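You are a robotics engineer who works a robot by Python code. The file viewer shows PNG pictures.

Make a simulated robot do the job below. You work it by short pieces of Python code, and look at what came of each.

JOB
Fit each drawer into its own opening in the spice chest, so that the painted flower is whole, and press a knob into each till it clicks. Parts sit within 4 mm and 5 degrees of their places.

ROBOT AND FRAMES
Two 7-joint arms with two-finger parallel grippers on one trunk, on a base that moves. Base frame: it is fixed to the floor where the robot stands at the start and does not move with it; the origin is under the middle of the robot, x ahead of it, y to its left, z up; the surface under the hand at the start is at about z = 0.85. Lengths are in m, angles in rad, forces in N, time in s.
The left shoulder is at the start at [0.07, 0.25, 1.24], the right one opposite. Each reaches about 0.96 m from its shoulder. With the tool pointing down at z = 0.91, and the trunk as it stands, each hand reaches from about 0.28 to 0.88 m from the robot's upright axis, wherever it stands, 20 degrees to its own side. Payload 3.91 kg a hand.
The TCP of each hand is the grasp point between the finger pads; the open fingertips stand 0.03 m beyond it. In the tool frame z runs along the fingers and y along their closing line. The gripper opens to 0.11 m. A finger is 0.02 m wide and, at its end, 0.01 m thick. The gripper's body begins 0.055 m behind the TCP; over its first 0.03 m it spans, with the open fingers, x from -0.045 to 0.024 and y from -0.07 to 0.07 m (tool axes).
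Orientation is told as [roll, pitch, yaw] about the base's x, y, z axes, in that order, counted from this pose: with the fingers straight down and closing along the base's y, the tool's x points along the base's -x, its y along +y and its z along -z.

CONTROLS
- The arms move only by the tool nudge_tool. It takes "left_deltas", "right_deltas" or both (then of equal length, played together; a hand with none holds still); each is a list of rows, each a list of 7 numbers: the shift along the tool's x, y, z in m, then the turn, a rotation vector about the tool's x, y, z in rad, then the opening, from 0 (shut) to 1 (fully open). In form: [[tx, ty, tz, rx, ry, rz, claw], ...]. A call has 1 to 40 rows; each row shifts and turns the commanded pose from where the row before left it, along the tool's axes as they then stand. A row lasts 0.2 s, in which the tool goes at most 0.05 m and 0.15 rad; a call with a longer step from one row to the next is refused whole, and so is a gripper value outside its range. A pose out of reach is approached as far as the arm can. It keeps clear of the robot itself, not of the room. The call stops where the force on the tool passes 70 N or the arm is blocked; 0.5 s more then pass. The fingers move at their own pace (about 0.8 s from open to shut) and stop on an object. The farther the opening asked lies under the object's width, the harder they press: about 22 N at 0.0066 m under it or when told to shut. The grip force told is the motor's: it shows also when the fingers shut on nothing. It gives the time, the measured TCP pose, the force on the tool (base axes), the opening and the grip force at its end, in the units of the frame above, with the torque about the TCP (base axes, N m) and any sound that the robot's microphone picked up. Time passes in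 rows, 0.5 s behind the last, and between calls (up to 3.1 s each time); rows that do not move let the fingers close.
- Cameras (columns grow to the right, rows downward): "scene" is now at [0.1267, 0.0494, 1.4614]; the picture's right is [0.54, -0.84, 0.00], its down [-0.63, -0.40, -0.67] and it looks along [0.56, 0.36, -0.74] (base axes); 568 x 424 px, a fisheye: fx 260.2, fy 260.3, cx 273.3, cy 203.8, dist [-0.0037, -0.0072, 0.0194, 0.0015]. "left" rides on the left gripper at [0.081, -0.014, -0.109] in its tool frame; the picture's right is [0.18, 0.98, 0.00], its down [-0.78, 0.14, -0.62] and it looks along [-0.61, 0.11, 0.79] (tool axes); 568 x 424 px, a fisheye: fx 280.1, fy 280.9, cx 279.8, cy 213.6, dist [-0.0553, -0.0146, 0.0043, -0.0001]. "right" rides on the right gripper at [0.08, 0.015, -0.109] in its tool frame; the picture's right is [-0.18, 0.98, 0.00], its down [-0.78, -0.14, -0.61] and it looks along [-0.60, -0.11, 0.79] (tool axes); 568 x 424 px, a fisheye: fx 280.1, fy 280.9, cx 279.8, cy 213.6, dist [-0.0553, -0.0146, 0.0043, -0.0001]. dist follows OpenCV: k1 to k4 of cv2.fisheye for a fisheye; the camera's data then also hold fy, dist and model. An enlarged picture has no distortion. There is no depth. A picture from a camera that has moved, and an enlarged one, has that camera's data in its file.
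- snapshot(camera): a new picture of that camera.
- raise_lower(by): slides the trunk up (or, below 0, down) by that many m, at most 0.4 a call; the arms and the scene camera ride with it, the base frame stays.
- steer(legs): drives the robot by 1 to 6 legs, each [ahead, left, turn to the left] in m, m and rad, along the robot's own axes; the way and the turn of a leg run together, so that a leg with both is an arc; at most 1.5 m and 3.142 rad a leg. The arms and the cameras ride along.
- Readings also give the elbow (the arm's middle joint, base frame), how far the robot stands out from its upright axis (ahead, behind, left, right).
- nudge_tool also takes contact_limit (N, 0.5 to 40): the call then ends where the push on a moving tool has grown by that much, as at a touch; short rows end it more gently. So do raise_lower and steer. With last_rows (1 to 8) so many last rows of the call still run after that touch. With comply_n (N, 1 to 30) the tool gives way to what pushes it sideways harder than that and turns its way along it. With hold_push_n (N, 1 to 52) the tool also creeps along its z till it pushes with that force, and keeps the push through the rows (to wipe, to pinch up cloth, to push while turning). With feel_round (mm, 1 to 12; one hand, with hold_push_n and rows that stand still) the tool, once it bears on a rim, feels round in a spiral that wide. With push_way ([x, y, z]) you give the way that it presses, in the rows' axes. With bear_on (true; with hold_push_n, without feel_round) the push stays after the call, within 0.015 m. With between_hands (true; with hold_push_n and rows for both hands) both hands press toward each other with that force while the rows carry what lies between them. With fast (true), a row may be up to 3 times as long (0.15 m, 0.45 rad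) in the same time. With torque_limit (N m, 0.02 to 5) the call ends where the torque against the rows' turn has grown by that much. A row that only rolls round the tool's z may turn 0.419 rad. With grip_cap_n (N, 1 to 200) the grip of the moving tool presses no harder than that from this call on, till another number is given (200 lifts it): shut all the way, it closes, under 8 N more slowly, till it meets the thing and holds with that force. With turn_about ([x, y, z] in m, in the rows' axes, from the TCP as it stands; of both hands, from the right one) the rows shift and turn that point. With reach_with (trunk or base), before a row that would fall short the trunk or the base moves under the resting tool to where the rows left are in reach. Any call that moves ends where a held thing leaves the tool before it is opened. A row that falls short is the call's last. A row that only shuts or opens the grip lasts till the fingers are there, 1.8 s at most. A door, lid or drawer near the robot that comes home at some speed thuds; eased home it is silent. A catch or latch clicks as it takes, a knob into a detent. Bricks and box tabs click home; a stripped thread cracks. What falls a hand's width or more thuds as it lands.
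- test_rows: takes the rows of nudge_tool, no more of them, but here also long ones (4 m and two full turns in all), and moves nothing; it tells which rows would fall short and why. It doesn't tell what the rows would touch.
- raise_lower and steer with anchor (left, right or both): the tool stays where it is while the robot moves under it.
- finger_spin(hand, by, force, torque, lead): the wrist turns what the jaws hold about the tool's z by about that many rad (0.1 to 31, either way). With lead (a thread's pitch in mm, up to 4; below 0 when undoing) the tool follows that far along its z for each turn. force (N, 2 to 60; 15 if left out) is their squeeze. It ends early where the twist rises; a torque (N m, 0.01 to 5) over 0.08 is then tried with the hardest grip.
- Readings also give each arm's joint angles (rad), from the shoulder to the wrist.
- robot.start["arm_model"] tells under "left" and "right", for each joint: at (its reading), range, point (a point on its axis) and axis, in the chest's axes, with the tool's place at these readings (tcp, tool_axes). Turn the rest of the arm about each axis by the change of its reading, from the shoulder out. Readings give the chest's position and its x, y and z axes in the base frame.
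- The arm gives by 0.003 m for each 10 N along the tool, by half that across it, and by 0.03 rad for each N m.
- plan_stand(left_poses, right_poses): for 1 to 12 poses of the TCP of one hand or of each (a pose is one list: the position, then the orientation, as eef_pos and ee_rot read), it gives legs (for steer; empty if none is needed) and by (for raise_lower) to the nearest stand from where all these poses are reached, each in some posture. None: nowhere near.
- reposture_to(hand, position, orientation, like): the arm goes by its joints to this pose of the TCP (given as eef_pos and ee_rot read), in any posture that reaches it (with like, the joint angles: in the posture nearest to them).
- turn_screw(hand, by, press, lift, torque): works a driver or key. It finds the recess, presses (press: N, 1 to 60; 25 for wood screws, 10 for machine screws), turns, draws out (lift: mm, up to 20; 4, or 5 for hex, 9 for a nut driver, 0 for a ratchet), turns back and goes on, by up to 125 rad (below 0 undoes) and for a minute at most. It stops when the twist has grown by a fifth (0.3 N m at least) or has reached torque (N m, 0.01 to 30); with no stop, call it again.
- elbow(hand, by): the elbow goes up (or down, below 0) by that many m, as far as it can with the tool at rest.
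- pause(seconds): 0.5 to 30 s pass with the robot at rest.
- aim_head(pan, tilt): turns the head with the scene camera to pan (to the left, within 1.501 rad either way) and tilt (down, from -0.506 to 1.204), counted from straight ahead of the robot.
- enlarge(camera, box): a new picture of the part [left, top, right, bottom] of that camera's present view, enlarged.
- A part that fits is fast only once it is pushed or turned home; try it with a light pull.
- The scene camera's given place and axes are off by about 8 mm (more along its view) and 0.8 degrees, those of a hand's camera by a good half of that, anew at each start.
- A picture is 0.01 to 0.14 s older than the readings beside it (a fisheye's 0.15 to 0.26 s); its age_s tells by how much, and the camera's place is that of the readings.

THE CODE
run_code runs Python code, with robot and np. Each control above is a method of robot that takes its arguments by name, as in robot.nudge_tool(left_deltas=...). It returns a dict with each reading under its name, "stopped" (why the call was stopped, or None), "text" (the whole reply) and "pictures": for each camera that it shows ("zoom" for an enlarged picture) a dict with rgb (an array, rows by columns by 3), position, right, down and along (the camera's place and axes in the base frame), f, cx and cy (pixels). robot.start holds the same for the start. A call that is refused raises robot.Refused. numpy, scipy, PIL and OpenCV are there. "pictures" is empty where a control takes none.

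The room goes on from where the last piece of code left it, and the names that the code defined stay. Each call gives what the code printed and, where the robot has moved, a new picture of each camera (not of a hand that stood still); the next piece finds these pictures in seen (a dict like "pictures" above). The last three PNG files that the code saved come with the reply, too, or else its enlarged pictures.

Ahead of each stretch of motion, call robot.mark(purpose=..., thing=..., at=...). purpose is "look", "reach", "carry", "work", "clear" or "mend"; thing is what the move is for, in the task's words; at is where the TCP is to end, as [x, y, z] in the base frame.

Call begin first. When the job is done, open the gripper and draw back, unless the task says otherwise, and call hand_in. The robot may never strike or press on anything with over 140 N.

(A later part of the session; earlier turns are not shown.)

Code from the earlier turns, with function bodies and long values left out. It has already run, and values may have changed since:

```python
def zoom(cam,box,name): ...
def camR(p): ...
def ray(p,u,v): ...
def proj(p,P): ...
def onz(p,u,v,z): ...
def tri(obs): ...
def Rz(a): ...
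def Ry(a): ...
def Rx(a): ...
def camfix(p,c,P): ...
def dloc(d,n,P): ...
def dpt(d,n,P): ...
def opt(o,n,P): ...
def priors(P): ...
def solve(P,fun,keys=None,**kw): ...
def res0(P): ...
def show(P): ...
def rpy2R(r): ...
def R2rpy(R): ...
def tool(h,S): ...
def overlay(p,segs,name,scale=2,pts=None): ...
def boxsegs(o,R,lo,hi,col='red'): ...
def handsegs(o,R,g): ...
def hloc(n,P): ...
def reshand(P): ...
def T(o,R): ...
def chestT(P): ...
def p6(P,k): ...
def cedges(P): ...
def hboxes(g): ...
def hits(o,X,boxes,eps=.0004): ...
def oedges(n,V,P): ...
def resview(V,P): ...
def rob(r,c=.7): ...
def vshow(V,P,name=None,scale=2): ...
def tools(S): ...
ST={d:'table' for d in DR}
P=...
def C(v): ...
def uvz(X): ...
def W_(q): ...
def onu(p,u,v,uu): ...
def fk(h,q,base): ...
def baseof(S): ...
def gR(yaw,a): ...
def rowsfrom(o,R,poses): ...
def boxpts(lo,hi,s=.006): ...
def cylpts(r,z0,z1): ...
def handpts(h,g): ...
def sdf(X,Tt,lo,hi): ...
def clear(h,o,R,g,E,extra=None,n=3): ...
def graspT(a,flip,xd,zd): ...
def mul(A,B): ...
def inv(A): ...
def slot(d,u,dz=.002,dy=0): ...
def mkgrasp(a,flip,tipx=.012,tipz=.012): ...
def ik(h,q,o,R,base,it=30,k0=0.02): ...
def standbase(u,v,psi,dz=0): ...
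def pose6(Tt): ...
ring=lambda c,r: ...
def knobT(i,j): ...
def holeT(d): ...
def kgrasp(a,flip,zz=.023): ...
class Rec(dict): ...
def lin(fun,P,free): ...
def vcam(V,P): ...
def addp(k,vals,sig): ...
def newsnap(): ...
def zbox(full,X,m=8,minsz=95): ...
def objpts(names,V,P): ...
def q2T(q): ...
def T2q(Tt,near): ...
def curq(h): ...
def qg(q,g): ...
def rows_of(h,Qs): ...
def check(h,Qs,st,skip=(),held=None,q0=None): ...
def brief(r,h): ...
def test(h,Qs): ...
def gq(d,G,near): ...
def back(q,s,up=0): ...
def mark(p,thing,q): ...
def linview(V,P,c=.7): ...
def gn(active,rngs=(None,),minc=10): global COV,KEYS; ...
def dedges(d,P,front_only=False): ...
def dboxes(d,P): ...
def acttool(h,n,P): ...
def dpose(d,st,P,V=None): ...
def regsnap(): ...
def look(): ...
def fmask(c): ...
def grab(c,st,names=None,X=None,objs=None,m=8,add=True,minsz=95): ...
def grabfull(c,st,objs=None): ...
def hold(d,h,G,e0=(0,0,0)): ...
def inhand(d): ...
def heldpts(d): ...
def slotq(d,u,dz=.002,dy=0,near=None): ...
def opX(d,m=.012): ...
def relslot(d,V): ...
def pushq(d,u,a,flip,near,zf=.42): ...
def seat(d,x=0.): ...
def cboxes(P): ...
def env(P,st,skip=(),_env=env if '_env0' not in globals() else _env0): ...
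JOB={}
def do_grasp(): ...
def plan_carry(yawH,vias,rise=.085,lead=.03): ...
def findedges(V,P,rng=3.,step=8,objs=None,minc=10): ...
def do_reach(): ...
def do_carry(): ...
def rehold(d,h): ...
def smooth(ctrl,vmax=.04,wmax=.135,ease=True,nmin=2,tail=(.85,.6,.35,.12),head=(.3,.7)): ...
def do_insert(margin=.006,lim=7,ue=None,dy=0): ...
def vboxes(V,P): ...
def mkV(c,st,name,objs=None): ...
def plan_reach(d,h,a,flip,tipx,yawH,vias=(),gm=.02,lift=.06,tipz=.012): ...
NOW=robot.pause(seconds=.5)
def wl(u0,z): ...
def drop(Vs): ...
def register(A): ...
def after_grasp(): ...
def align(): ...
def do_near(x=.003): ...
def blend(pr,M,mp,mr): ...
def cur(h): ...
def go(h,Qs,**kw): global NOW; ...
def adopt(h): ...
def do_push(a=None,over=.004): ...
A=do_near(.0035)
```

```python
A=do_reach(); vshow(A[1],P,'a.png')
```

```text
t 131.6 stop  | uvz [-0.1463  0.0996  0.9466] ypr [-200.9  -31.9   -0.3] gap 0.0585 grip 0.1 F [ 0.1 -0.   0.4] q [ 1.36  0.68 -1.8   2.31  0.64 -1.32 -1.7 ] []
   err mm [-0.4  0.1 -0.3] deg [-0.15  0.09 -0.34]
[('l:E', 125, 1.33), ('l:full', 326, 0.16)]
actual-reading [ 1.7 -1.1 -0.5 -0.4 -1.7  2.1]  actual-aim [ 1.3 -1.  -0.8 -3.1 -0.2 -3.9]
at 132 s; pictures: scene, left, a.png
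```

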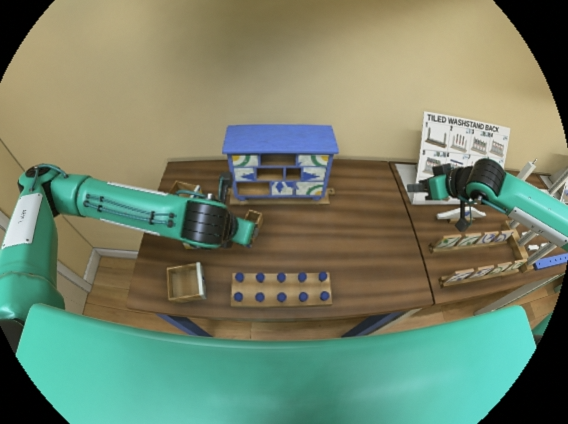

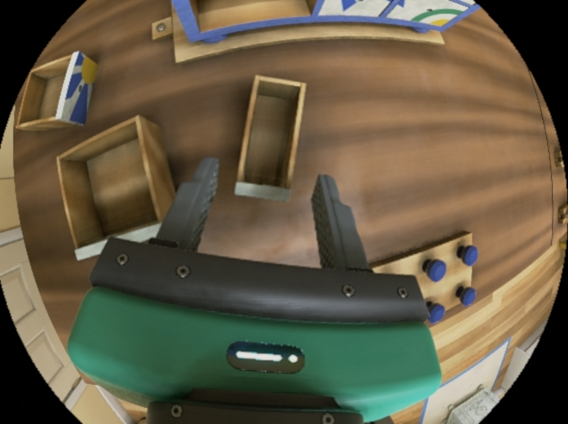

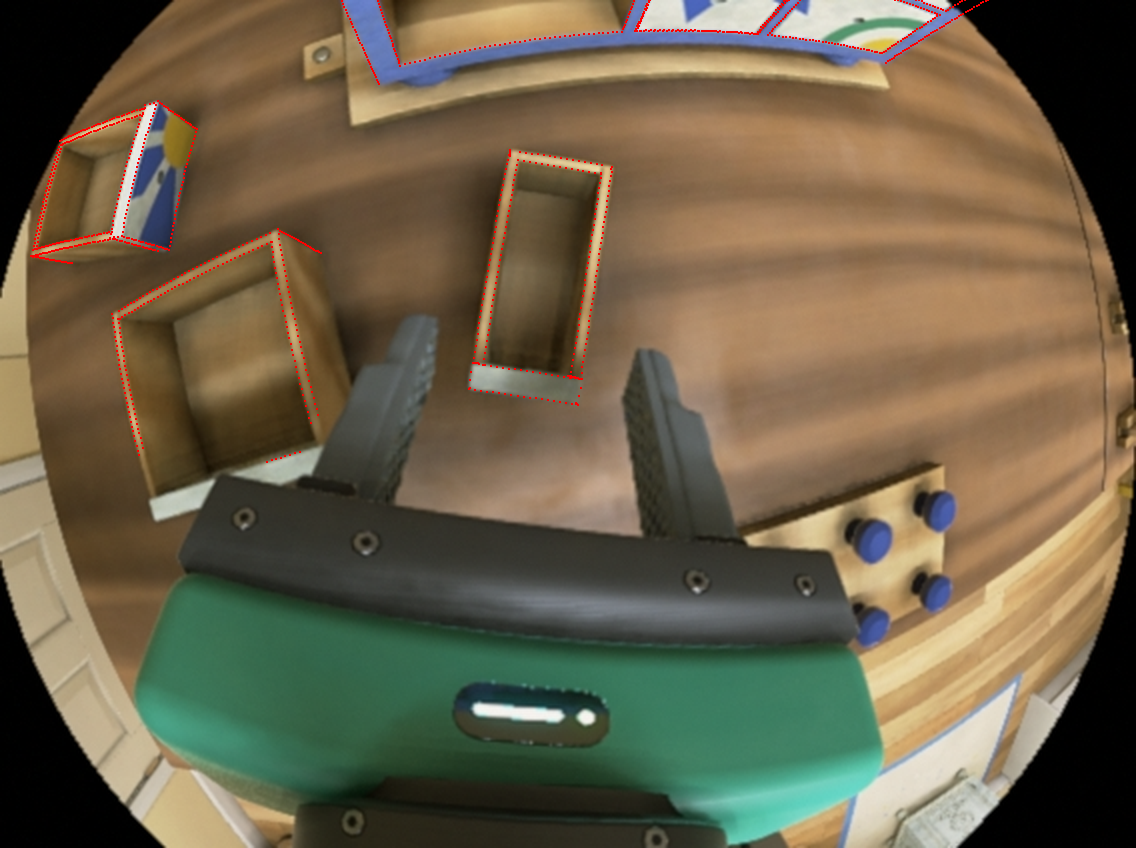

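```python
A=do_grasp(); assert abs(NOW['left_finger_gap']-P['EW'])<.003
plan_carry(-180,[(-.135,0.,.99,.8)],rise=.07,lead=.025)
c=check('left',JOB['Qs'],ST,['table'],heldpts('E')); assert c[0][0]>6
A=do_carry(); vshow(A[1],P,'a.png')
```

```text
[(9.8, 'fing', 'E', 2)]
t 134.5 stop  | uvz [-0.147   0.1008  0.8871] ypr [-200.7  -31.7    0.2] gap 0.038 grip 22.2 F [-0.1 -0.9  0.1] q [ 1.26  0.67 -1.86  2.24  0.5  -1.25 -1.68] []
   err mm [-1.   1.3  0.2] deg [0.02 0.26 0.17]
[('l:E', 119, 0.58), ('l:full', 255, 0.17), ('s:E', 211, 0.2), ('s:chest', 404, 0.22)]
actual-reading [ 0.8 -0.9 -0.   2.6 -0.4  2.2]  actual-aim [-0.3  0.4  0.1  2.9  4.1  5.2]
in hand [ 1.2  0.2 -0.   4.5 -2.6 -6.5]
9 rows [(10.0, 'held', 'chest', 8), (30.2, 'body', 'C', 0), (30.9, 'held', 'plinth', 0), (40.3, 'held', 'I', 4)]
every row is in reach
t 136.8 stop  | uvz [-0.107  -0.033   0.9918] ypr [-179.4  -32.     0.5] gap 0.038 grip 22.0 F [ 0.  -0.7 -0.1] q [ 1.39  0.23 -1.64  2.    0.82 -1.66 -1.36] []
   err mm [-2.4  1.2 -0.4] deg [ 0.03 -0.12  0.21]
[('l:E', 318, 0.42), ('l:X', 378, 0.28), ('l:full', 574, 0.24), ('s:X', 0, 0), ('s:chest', 0, 0)]
actual-reading [ 2.1 -0.4  0.4 -1.5  0.7  0.2]  actual-aim [-0.4  0.8 -0.1 -0.9 -1.4  3.9]
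in hand [ 1.2  0.2 -0.2  3.6 -1.8 -6.6]
front [-99.9   0.6   2. ] back [-10.3   0.3   2. ] rpy [-0.24 -0.03 -0.18]
at 137 s; pictures: scene, left, a.png
```

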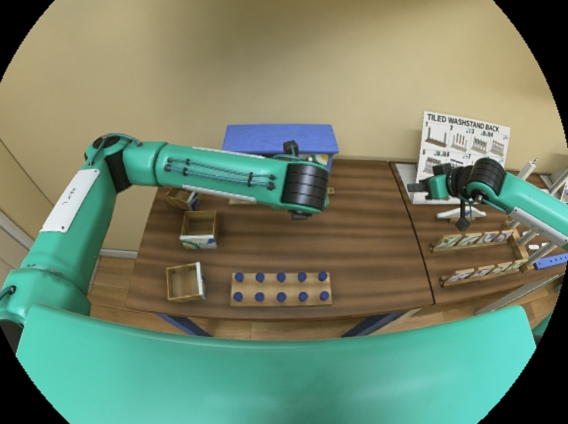

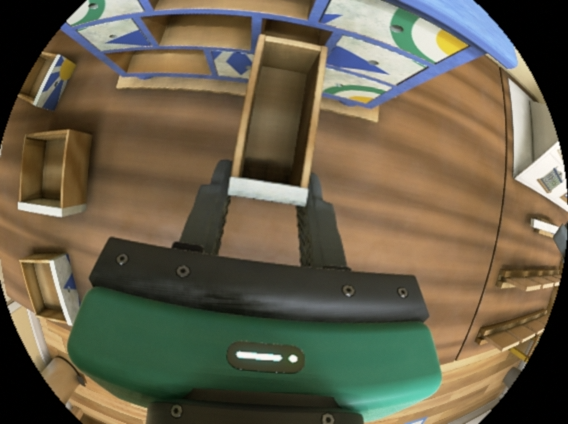

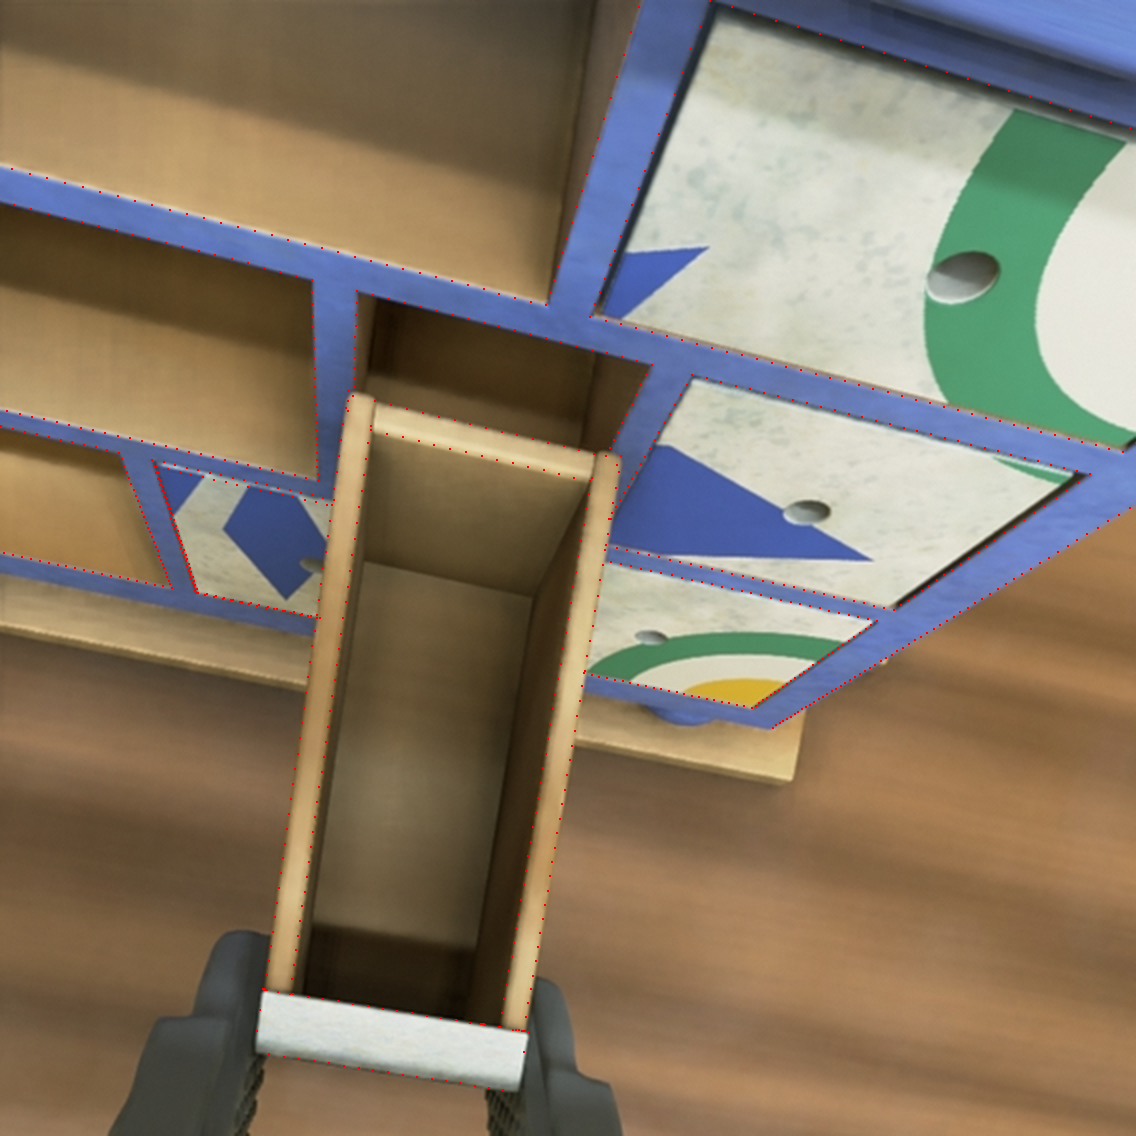

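```python
r=do_insert()
if not r['stopped']:
    r=do_push(33)
    plan_reach('C','left',38,1,.014,-177,[(-.09,-.025,.995,.1),(-.15,.19,.99,.9)],gm=.019); print(np.array(JOB['Qs'])[:,:5])
```

```text
ue -0.02533414710612617 [(5.8, 'fing', 'chest', 1)]
t 140.8 stop  | uvz [-0.0308 -0.0342  0.9914] ypr [-179.5  -31.9    0.6] gap 0.038 grip 21.7 F [-0.1 -0.6  0.2] q [ 1.41  0.24 -1.62  1.81  0.83 -1.53 -1.52] []
   err mm [-0.5 -0.  -0.1] deg [-0.    0.04  0.33]
[(5.6, 'fing', 'E', 3), (5.8, 'fing', 'chest', 0)]
[(-0.4, 'fing', 'chest'), (13.4, 'fing', 'G'), (18.6, 'fing', 'J'), (22.4, 'fing', 'I')]
t 142.7 stop  | uvz [-0.0557 -0.034   0.9914] ypr [-180.2  -32.8   -0.1] gap 0.007 grip 0.0 F [-0.1 -0.3 -0.1] q [ 1.4   0.24 -1.64  1.88  0.81 -1.58 -1.47] []
   err mm [-0.  0. -0.] deg [-0.18  0.23 -0.11]
t 145.5 stop stopped in row 10 (left hand): the force on the tool changed by as much as  | uvz [-0.0247 -0.0348  0.9909] ypr [-180.2  -32.7   -0.2] gap 0.007 grip 0.2 F [-2.8 -0.2  0. ] q [ 1.41  0.24 -1.63  1.79  0.83 -1.53 -1.54] []
   err mm [-4.4 -0.8 -0.5] deg [-0.24  0.34 -0.23]
11 rows [(15.3, 'fing', 'C', 9), (23.5, 'fing', 'E', 0), (71.3, 'fing', 'chest', 2)]
 grasp [(14.8, 'motor', 'D'), (28.4, 'body', 'D'), (40.8, 'fing', 'D')]
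every row is in reach
[[-0.0361 -0.0322  0.9917 -3.1415 -0.5765]
 [-0.0606 -0.0201  0.9928 -3.1384 -0.5824]
 [-0.0876  0.0081  0.9934 -3.1325 -0.5934]
 [-0.1062  0.0426  0.9933 -3.126  -0.6055]
 [-0.1192  0.0796  0.9926 -3.1193 -0.618 ]
 [-0.1297  0.1173  0.9904 -3.1127 -0.6304]
 [-0.1402  0.1546  0.9839 -3.1061 -0.6428]
 [-0.1488  0.1847  0.9727 -3.1006 -0.6529]
 [-0.1542  0.2034  0.9595 -3.0972 -0.6593]
 [-0.1568  0.212   0.9492 -3.0956 -0.6624]
 [-0.1575  0.2144  0.9452 -3.0951 -0.6632]]
at 146 s; pictures: scene, left, a.png
```

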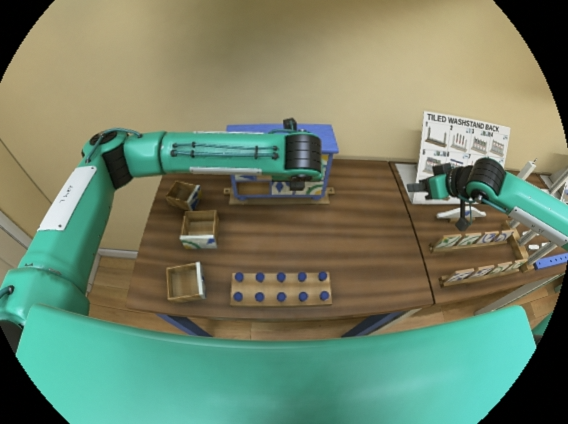

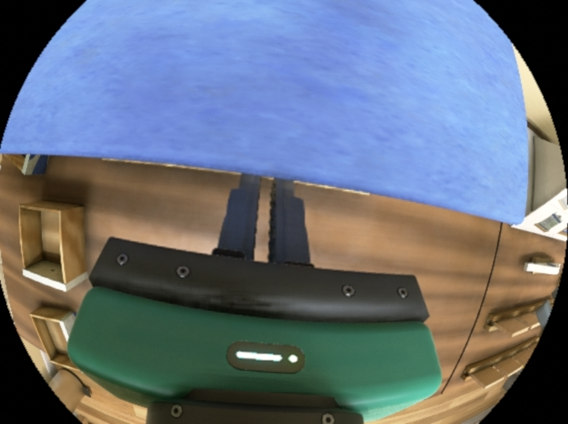

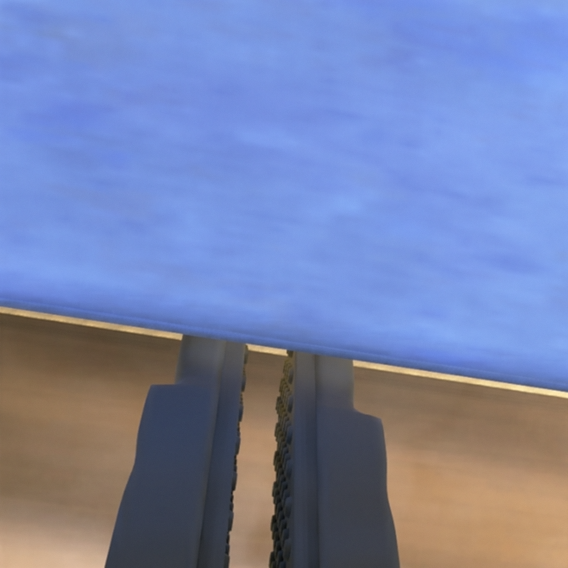

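```python
plan_reach('C','left',38,1,.014,-177,[(-.09,-.025,.995,.1),(-.15,.19,1.0,.9)],gm=.019,lift=.065,tipz=.014)
A=do_reach(); vshow(A[1],P,'a.png')
```

```text
11 rows [(21.2, 'fing', 'C', 9), (23.5, 'fing', 'E', 0), (71.4, 'fing', 'chest', 2)]
 grasp [(16.8, 'motor', 'D'), (30.4, 'body', 'D'), (42.1, 'fing', 'D')]
every row is in reach
t 148.2 stop  | uvz [-0.1561  0.215   0.9517] ypr [-177.2  -38.2    0. ] gap 0.1083 grip 0.1 F [ 0.1 -0.9 -1.1] q [ 1.3   0.94 -1.81  2.45  0.44 -1.48 -1.42] []
   err mm [ 1.4  0.7 -0.5] deg [ 0.13 -0.22  0.  ]
[('l:C', 152, 0.79), ('l:full', 367, 0.24)]
actual-reading [ 0.8 -0.   0.4 -1.9  0.5  2.6]  actual-aim [ 2.2  0.7 -0.1  0.4 -3.3  2.6]
at 148 s; pictures: scene, left, a.png
```

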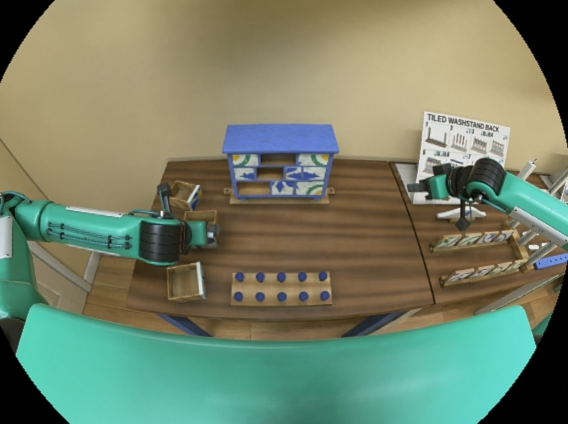

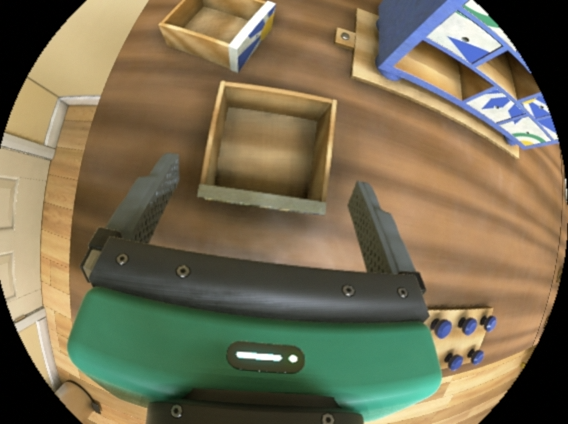

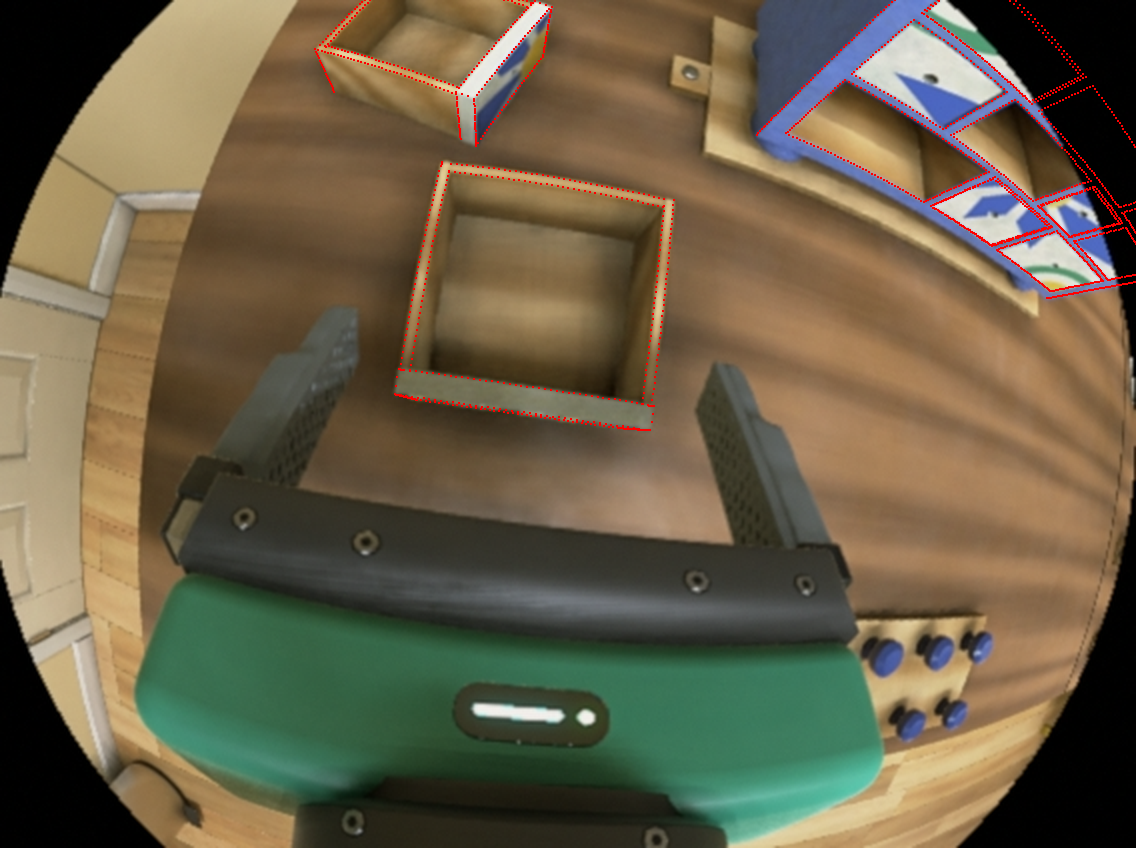

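```python
A=do_grasp(); assert abs(NOW['left_finger_gap']-P['CW'])<.003
plan_carry(-180,[(-.14,.10,.935,.8)],rise=.045,lead=.025)
c=check('left',JOB['Qs'],ST,['table'],heldpts('C')); assert c[0][0]>6
A=do_carry(); vshow(A[1],P,'a.png')
```

```text
[(9.3, 'fing', 'C', 2)]
t 151.0 stop  | uvz [-0.1577  0.2172  0.8887] ypr [-177.3  -38.    -0.2] gap 0.0901 grip 21.6 F [-0.3 -1.1 -0.1] q [ 1.2   0.9  -1.9   2.35  0.28 -1.42 -1.37] []
   err mm [-0.1  2.8  1.5] deg [ 0.07 -0.04 -0.17]
[('l:C', 180, 0.47), ('l:full', 193, 0.2), ('s:C', 226, 0.15), ('s:chest', 414, 0.23)]
actual-reading [ 1.2 -1.9 -0.9 -1.6 -1.9  1.3]  actual-aim [ 1.1  0.9  0.6 -0.5 -2.7 -1.7]
in hand [-0.3  0.1 -0.3  0.3  4.9 -3.6]
8 rows [(10.0, 'held', 'chest', 7), (22.9, 'motor', 'D', 0), (34.4, 'held', 'B', 1), (41.9, 'held', 'plinth', 4)]
every row is in reach
t 153.1 stop  | uvz [-0.1068  0.0729  0.9315] ypr [-179.9  -38.4   -0.2] gap 0.0901 grip 21.7 F [-1.1 -0.2 -1.1] q [ 1.28  0.5  -1.76  2.16  0.51 -1.58 -1.37] []
   err mm [-2.8 -0.8  0.8] deg [-0.12 -0.11 -0.25]
[('l:C', 220, 0.3), ('l:X', 409, 0.23), ('l:full', 486, 0.27), ('s:X', 361, 0.31), ('s:chest', 332, 0.22)]
actual-reading [ 1.4  0.3  0.4  1.  -0.7  1.2]  actual-aim [-1.4 -0.6  1.2 -1.1 -2.6 -3.3]
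in hand [-0.3  0.1 -0.3 -1.   5.5 -3.7]
front [-101.    -0.5    3.4] back [-11.4  -0.5   3.5] rpy [ 0.07 -0.11  0.04]
at 153 s; pictures: scene, left, a.png
```

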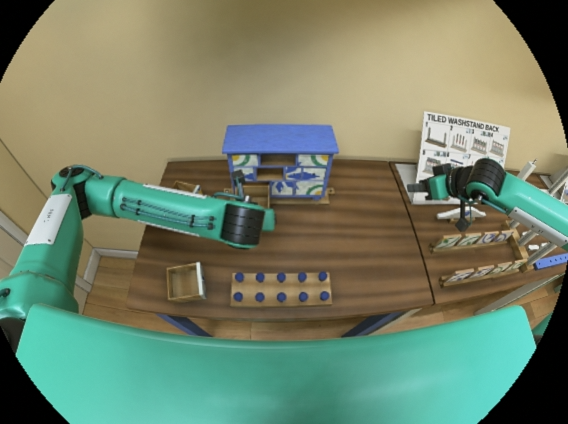

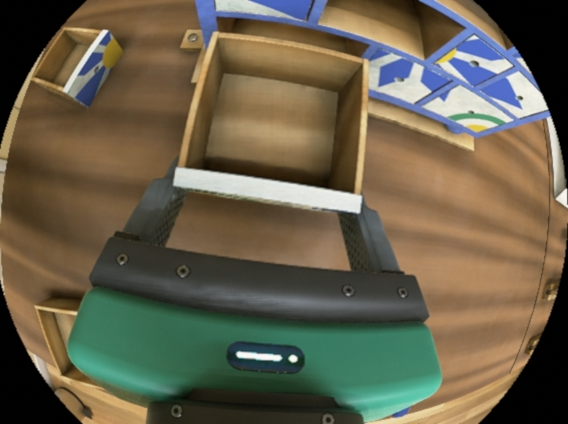

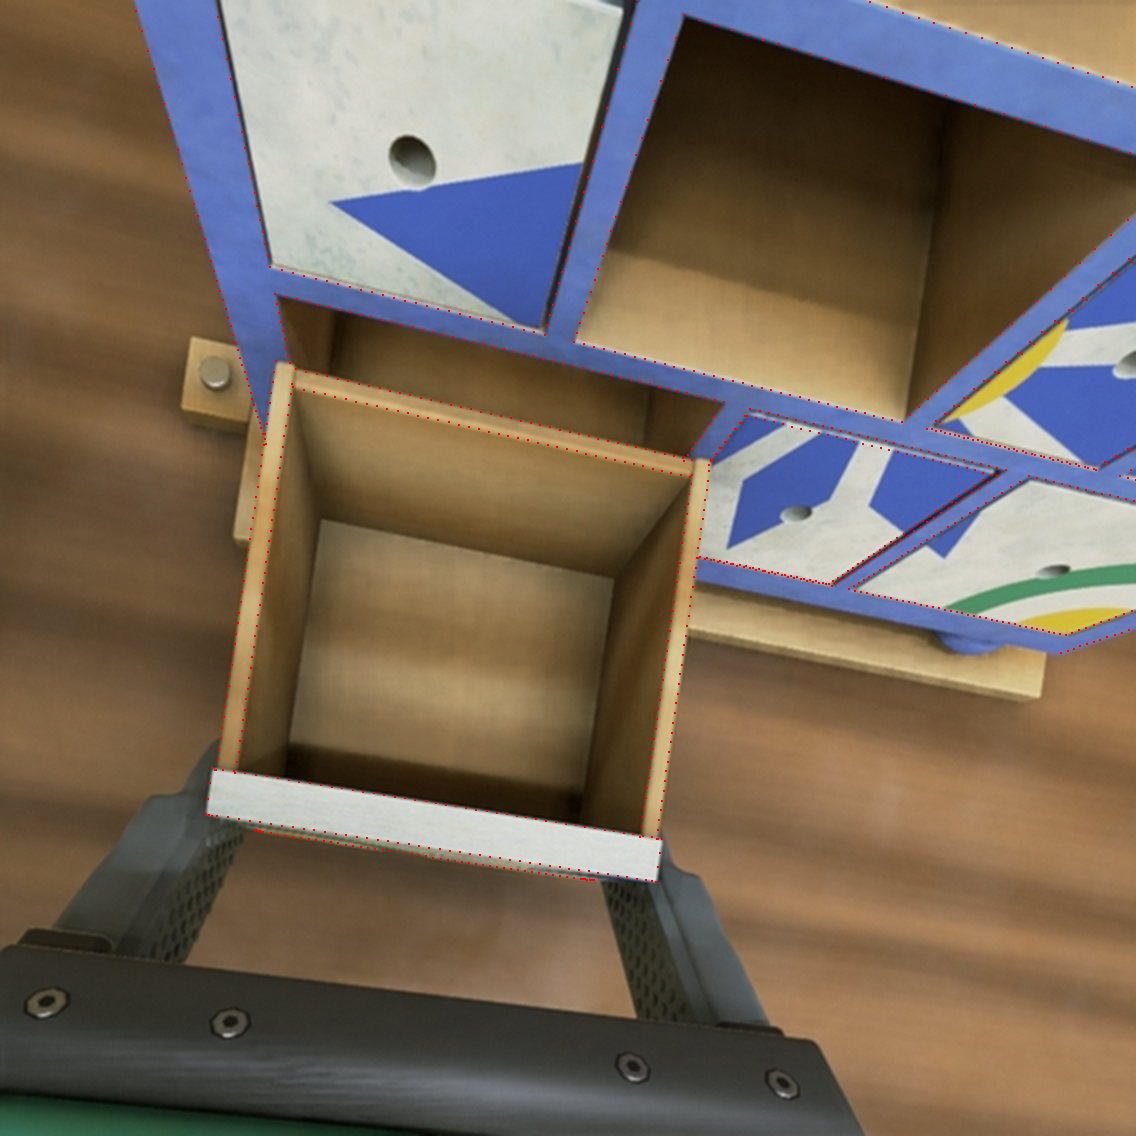

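```python
r=do_insert()
if not r['stopped']:
    r=do_push(43)
    plan_reach('B','left',16,1,.009,-107,[(-.10,.08,.94,.05),(-.08,.25,1.0,.75)],gm=.02,lift=.055); print(np.array(JOB['Qs'])[:,:5])
```

```text
ue -0.028099146168305354 [(5.8, 'fing', 'chest', 1)]
t 157.1 stop  | uvz [-0.0322  0.0736  0.9299] ypr [-179.7  -38.6   -0.1] gap 0.0901 grip 21.7 F [-1.5  0.4  2.6] q [ 1.31  0.5  -1.73  1.98  0.56 -1.43 -1.49] []
   err mm [ 0.3 -0.2  0.1] deg [ 0.1  -0.24 -0.04]
[(5.6, 'fing', 'C', 3), (5.7, 'fing', 'chest', 0)]
[(-0.4, 'fing', 'chest'), (15.6, 'cam', 'top'), (16.0, 'fing', 'I'), (27.0, 'fing', 'A')]
t 159.1 stop  | uvz [-0.0623  0.0736  0.9289] ypr [-180.1  -42.7    0.3] gap 0.0524 grip 0.1 F [-0.1 -0.5  0.7] q [ 1.28  0.51 -1.76  2.07  0.44 -1.49 -1.42] []
   err mm [-0.8 -0.4  0.2] deg [-0.07  0.26  0.34]
t 162.0 stop stopped in row 11 (left hand): the force on the tool changed by as much as  | uvz [-0.0288  0.0752  0.9274] ypr [-180.   -42.4    0.2] gap 0.0524 grip 0.2 F [-3.3 -0.2 -0.9] q [ 1.3   0.5  -1.74  1.98  0.47 -1.42 -1.47] []
   err mm [-5.3  1.3 -1.3] deg [-0.02  0.6   0.23]
14 rows [(21.5, 'body', 'top', 8), (21.8, 'fing', 'B', 12), (23.1, 'fing', 'C', 0), (45.9, 'fing', 'chest', 5)]
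 grasp [(16.5, 'wrist', 'top'), (31.3, 'wrist', 'chest'), (43.0, 'motor', 'chest')]
every row is in reach
[[-0.0401  0.0764  0.9298 -3.1285 -0.7434]
 [-0.0643  0.0852  0.9366 -3.0688 -0.7215]
 [-0.0833  0.1061  0.9472 -2.9475 -0.6769]
 [-0.0901  0.1283  0.9564 -2.8262 -0.6323]
 [-0.0911  0.151   0.965  -2.7049 -0.5878]
 [-0.0887  0.1739  0.973  -2.5836 -0.5432]
 [-0.0833  0.1949  0.9785 -2.4622 -0.4986]
 [-0.0746  0.2133  0.9806 -2.3409 -0.454 ]
 [-0.0621  0.2287  0.979  -2.2195 -0.4094]
 [-0.045   0.2406  0.9729 -2.0982 -0.3649]
 [-0.0264  0.2475  0.9636 -1.9951 -0.327 ]
 [-0.0107  0.2503  0.9544 -1.9222 -0.3002]
 [-0.0003  0.251   0.9479 -1.8798 -0.2846]
 [ 0.0034  0.2511  0.9455 -1.8652 -0.2793]]
at 162 s; pictures: scene, left, a.png
```

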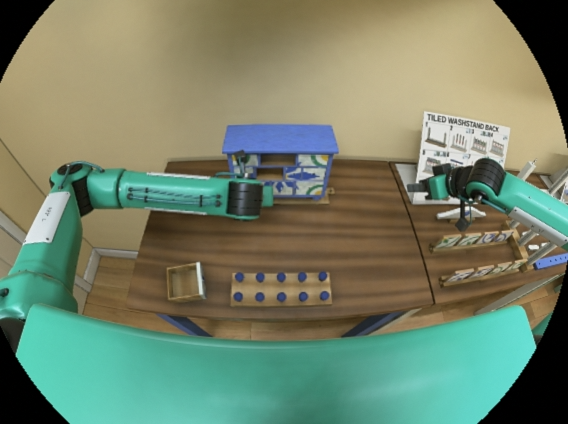

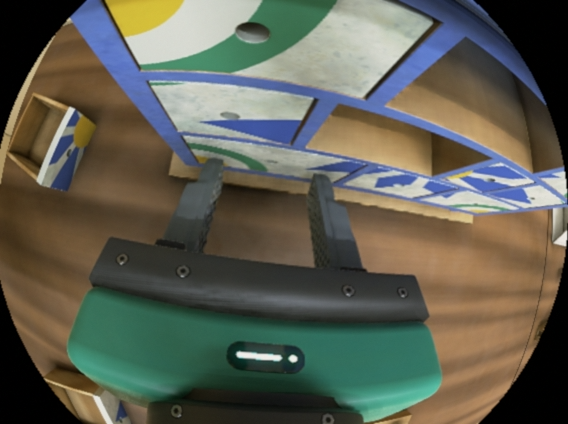

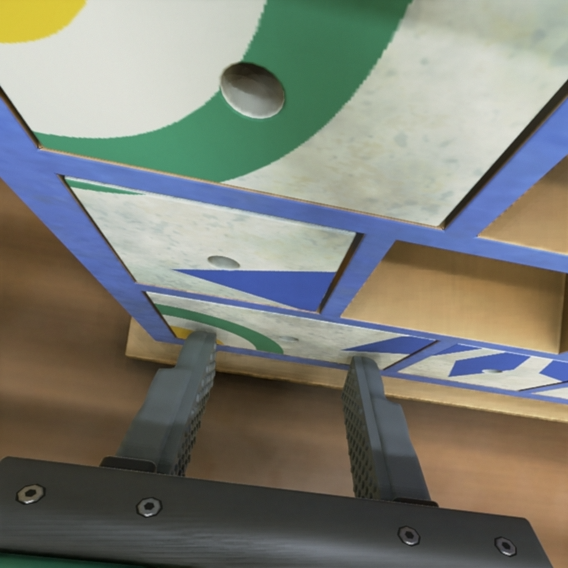

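```python
plan_reach('B','left',12,1,.009,-107,[(-.11,.08,.94,.05),(-.085,.265,1.0,.8)],gm=.02,lift=.05,tipz=.016)
A=do_reach(); vshow(A[1],P,'a.png')
Vs=grab('s',ST,X=W_([[0,.14,1.06],[0,.25,1.15],[0,.25,.9]]),add=False); overlay(vcam(Vs,P),[],'b.png',1)
```

```text
14 rows [(21.5, 'fing', 'B', 12), (24.5, 'fing', 'C', 0), (33.4, 'body', 'top', 8), (55.2, 'fing', 'chest', 5)]
 grasp [(32.6, 'wrist', 'top'), (45.6, 'wrist', 'chest'), (51.3, 'motor', 'chest')]
every row is in reach
t 165.6 stop  | uvz [0.0058 0.2507 0.9456] ypr [-107.1  -12.2   -0.3] gap 0.0883 grip 0.1 F [-0.3  0.2  0.3] q [ 1.21  0.7  -1.34  1.69  1.13 -1.72 -0.92] []
   err mm [ 1.8 -2.3  0.6] deg [-0.21 -0.2  -0.34]
[('l:B', 119, 0.44), ('l:full', 188, 0.34)]
actual-reading [ 1.   1.3 -0.2  1.3  1.1 -0.6]  actual-aim [ 2.9 -1.1  0.4 -2.3 -2.4 -6.6]
at 166 s; pictures: scene, left, a.png, b.png
```

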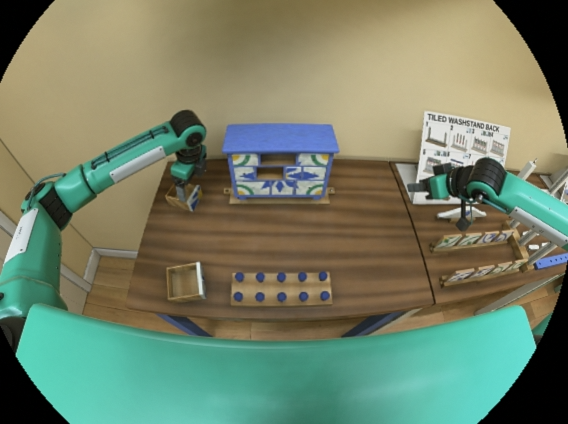

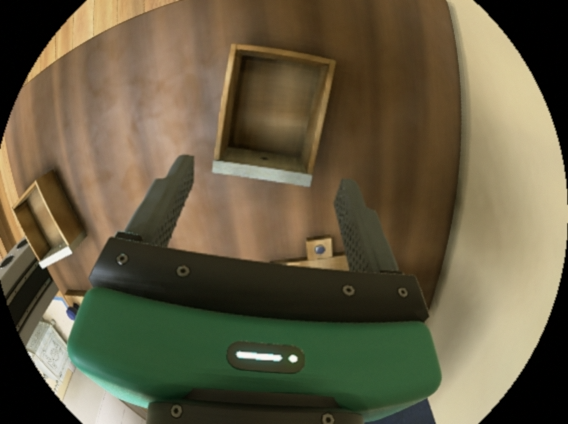

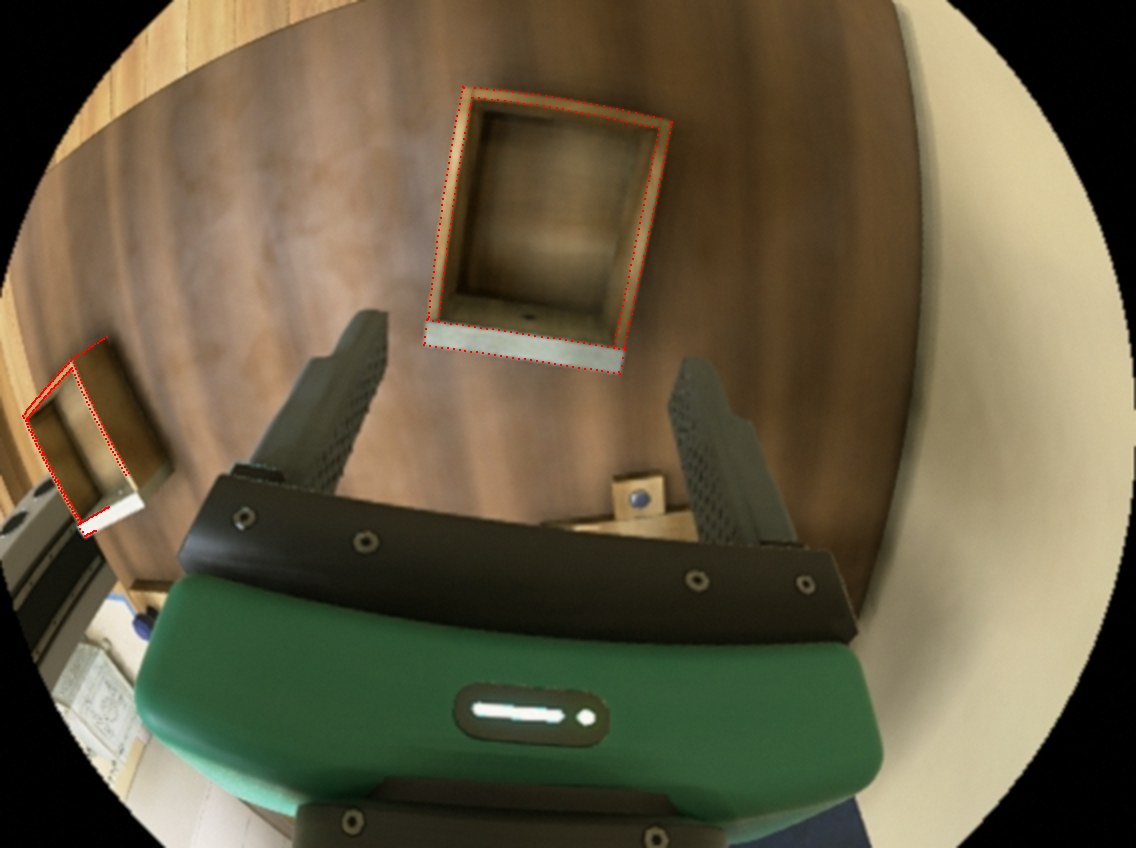

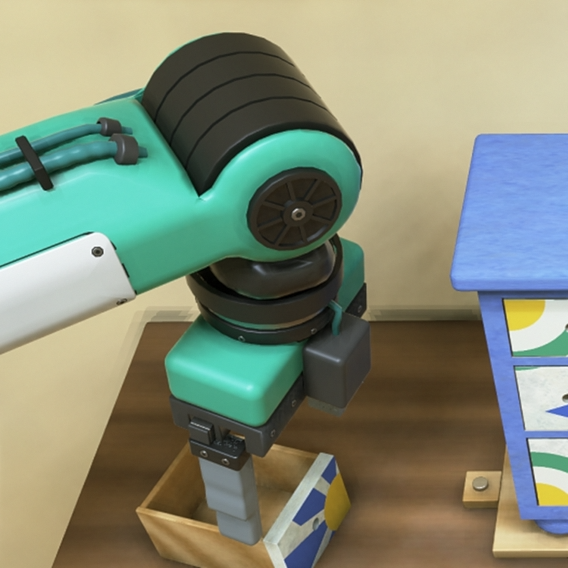

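```python
A=do_grasp(); assert abs(NOW['left_finger_gap']-P['BW'])<.003
plan_carry(-180,[(-.14,.22,1.0,.55),(-.14,.06,1.0,.95)],rise=.06,lead=.025); print(np.array(JOB['Qs'])[:,:4])
```

```text
[(9.3, 'fing', 'B', 1)]
t 167.9 stop  | uvz [0.0029 0.2532 0.8956] ypr [-106.9  -11.8    0. ] gap 0.0684 grip 22.5 F [ 0.2 -0.1 -0.6] q [ 1.14  0.7  -1.37  1.66  1.07 -1.64 -0.92] []
   err mm [-1.1  0.1  0.6] deg [-0.04  0.2   0.  ]
[('l:B', 111, 0.27), ('l:full', 147, 0.2), ('s:B', 34, 0.22), ('s:chest', 415, 0.28)]
actual-reading [ 0.6  0.1 -0.2 -1.3 -1.2  1.1]  actual-aim [-0.4  0.3  0.4 -2.   2.3  1.1]
in hand [ 0.1  0.2 -0.3 -0.6 -2.7 -2.4]
15 rows [(10.0, 'held', 'chest', 14), (32.8, 'body', 'top', 3), (33.7, 'wrist', 'top', 0), (41.0, 'motor', 'top', 2)]
every row is in reach
[[ 0.003   0.2531  0.9066 -1.8692]
 [-0.0046  0.2513  0.9317 -1.9062]
 [-0.0283  0.2458  0.9586 -2.0218]
 [-0.0545  0.2398  0.9728 -2.1492]
 [-0.0802  0.2332  0.9814 -2.2767]
 [-0.1027  0.2224  0.9884 -2.4042]
 [-0.1207  0.2058  0.994  -2.5316]
 [-0.1335  0.1824  0.998  -2.6591]
 [-0.1397  0.1504  0.9999 -2.7866]
 [-0.1397  0.1127  1.     -2.9073]
 [-0.1376  0.075   1.0001 -3.0225]
 [-0.1311  0.0437  1.0003 -3.1068]
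 [-0.1143  0.0293  1.0006 -3.1343]
 [-0.1014  0.0268  1.0006 -3.1391]
 [-0.0968  0.0267  1.0006 -3.1393]]
at 168 s; pictures: scene, left, 417_zoom.png, 418_zoom.png, 419_zoom.png
```

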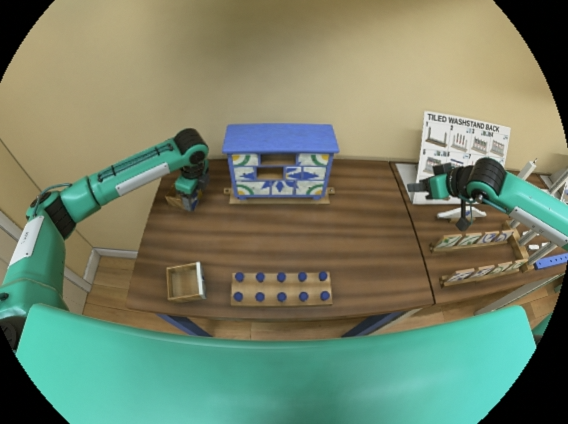

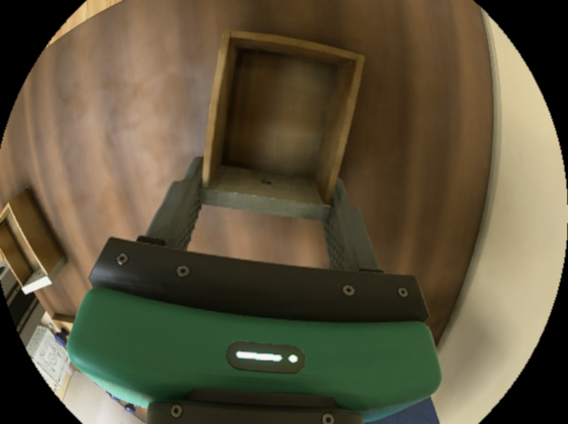

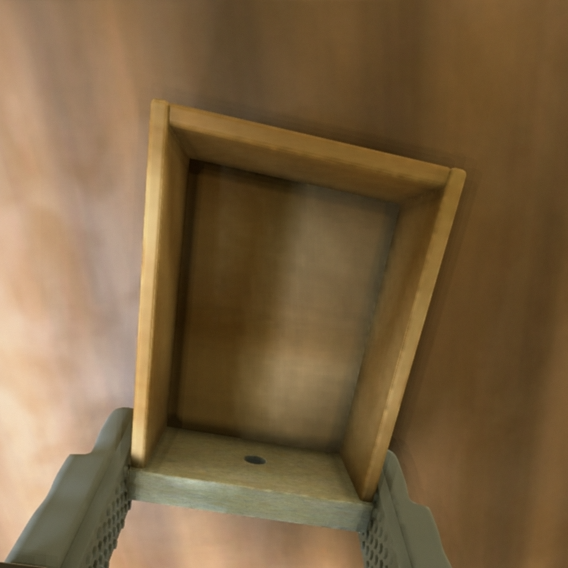

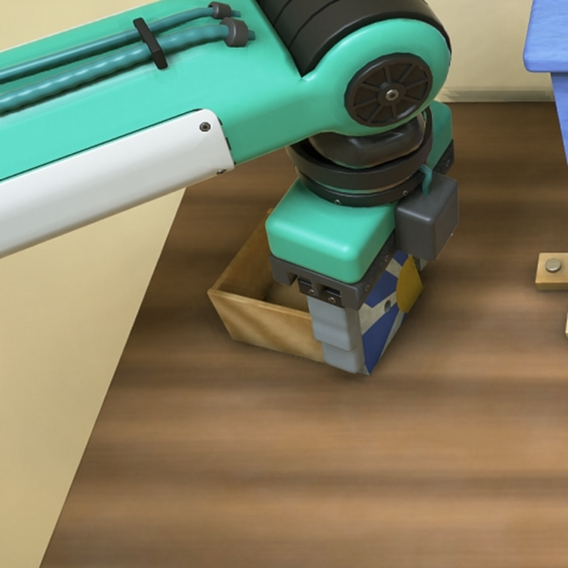

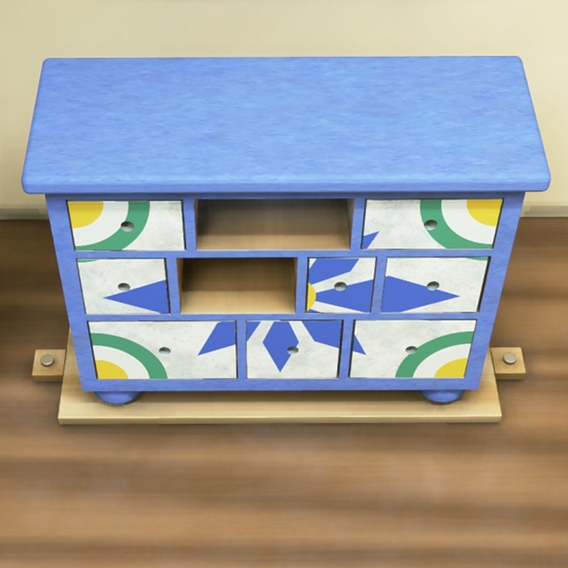

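```python
A=do_carry(); vshow(A[1],P,'a.png')
```

```text
t 171.5 stop  | uvz [-0.0979  0.026   1.0002] ypr [-179.6  -12.     0.2] gap 0.0684 grip 22.3 F [-0.5 -0.9 -0.2] q [ 1.31  0.39 -1.43  1.96  1.15 -1.68 -1.61] []
   err mm [-1.  -0.7 -0.4] deg [ 0.26 -0.18  0.27]
[('l:B', 337, 0.41), ('l:X', 408, 0.25), ('l:full', 323, 0.22), ('s:X', 79, 0.26), ('s:chest', 115, 0.22)]
actual-reading [ 1.9  0.7 -0.4 -1.5 -0.4 -0.2]  actual-aim [ 0.9  0.  -0.8  2.9 -3.6  4.5]
in hand [ 0.   0.2 -0.4  2.3 -2.5 -2.6]
front [-98.6  -0.2   1.2] back [-9.   0.   1.5] rpy [-0.08 -0.2   0.11]
at 172 s; pictures: scene, left, a.png
```

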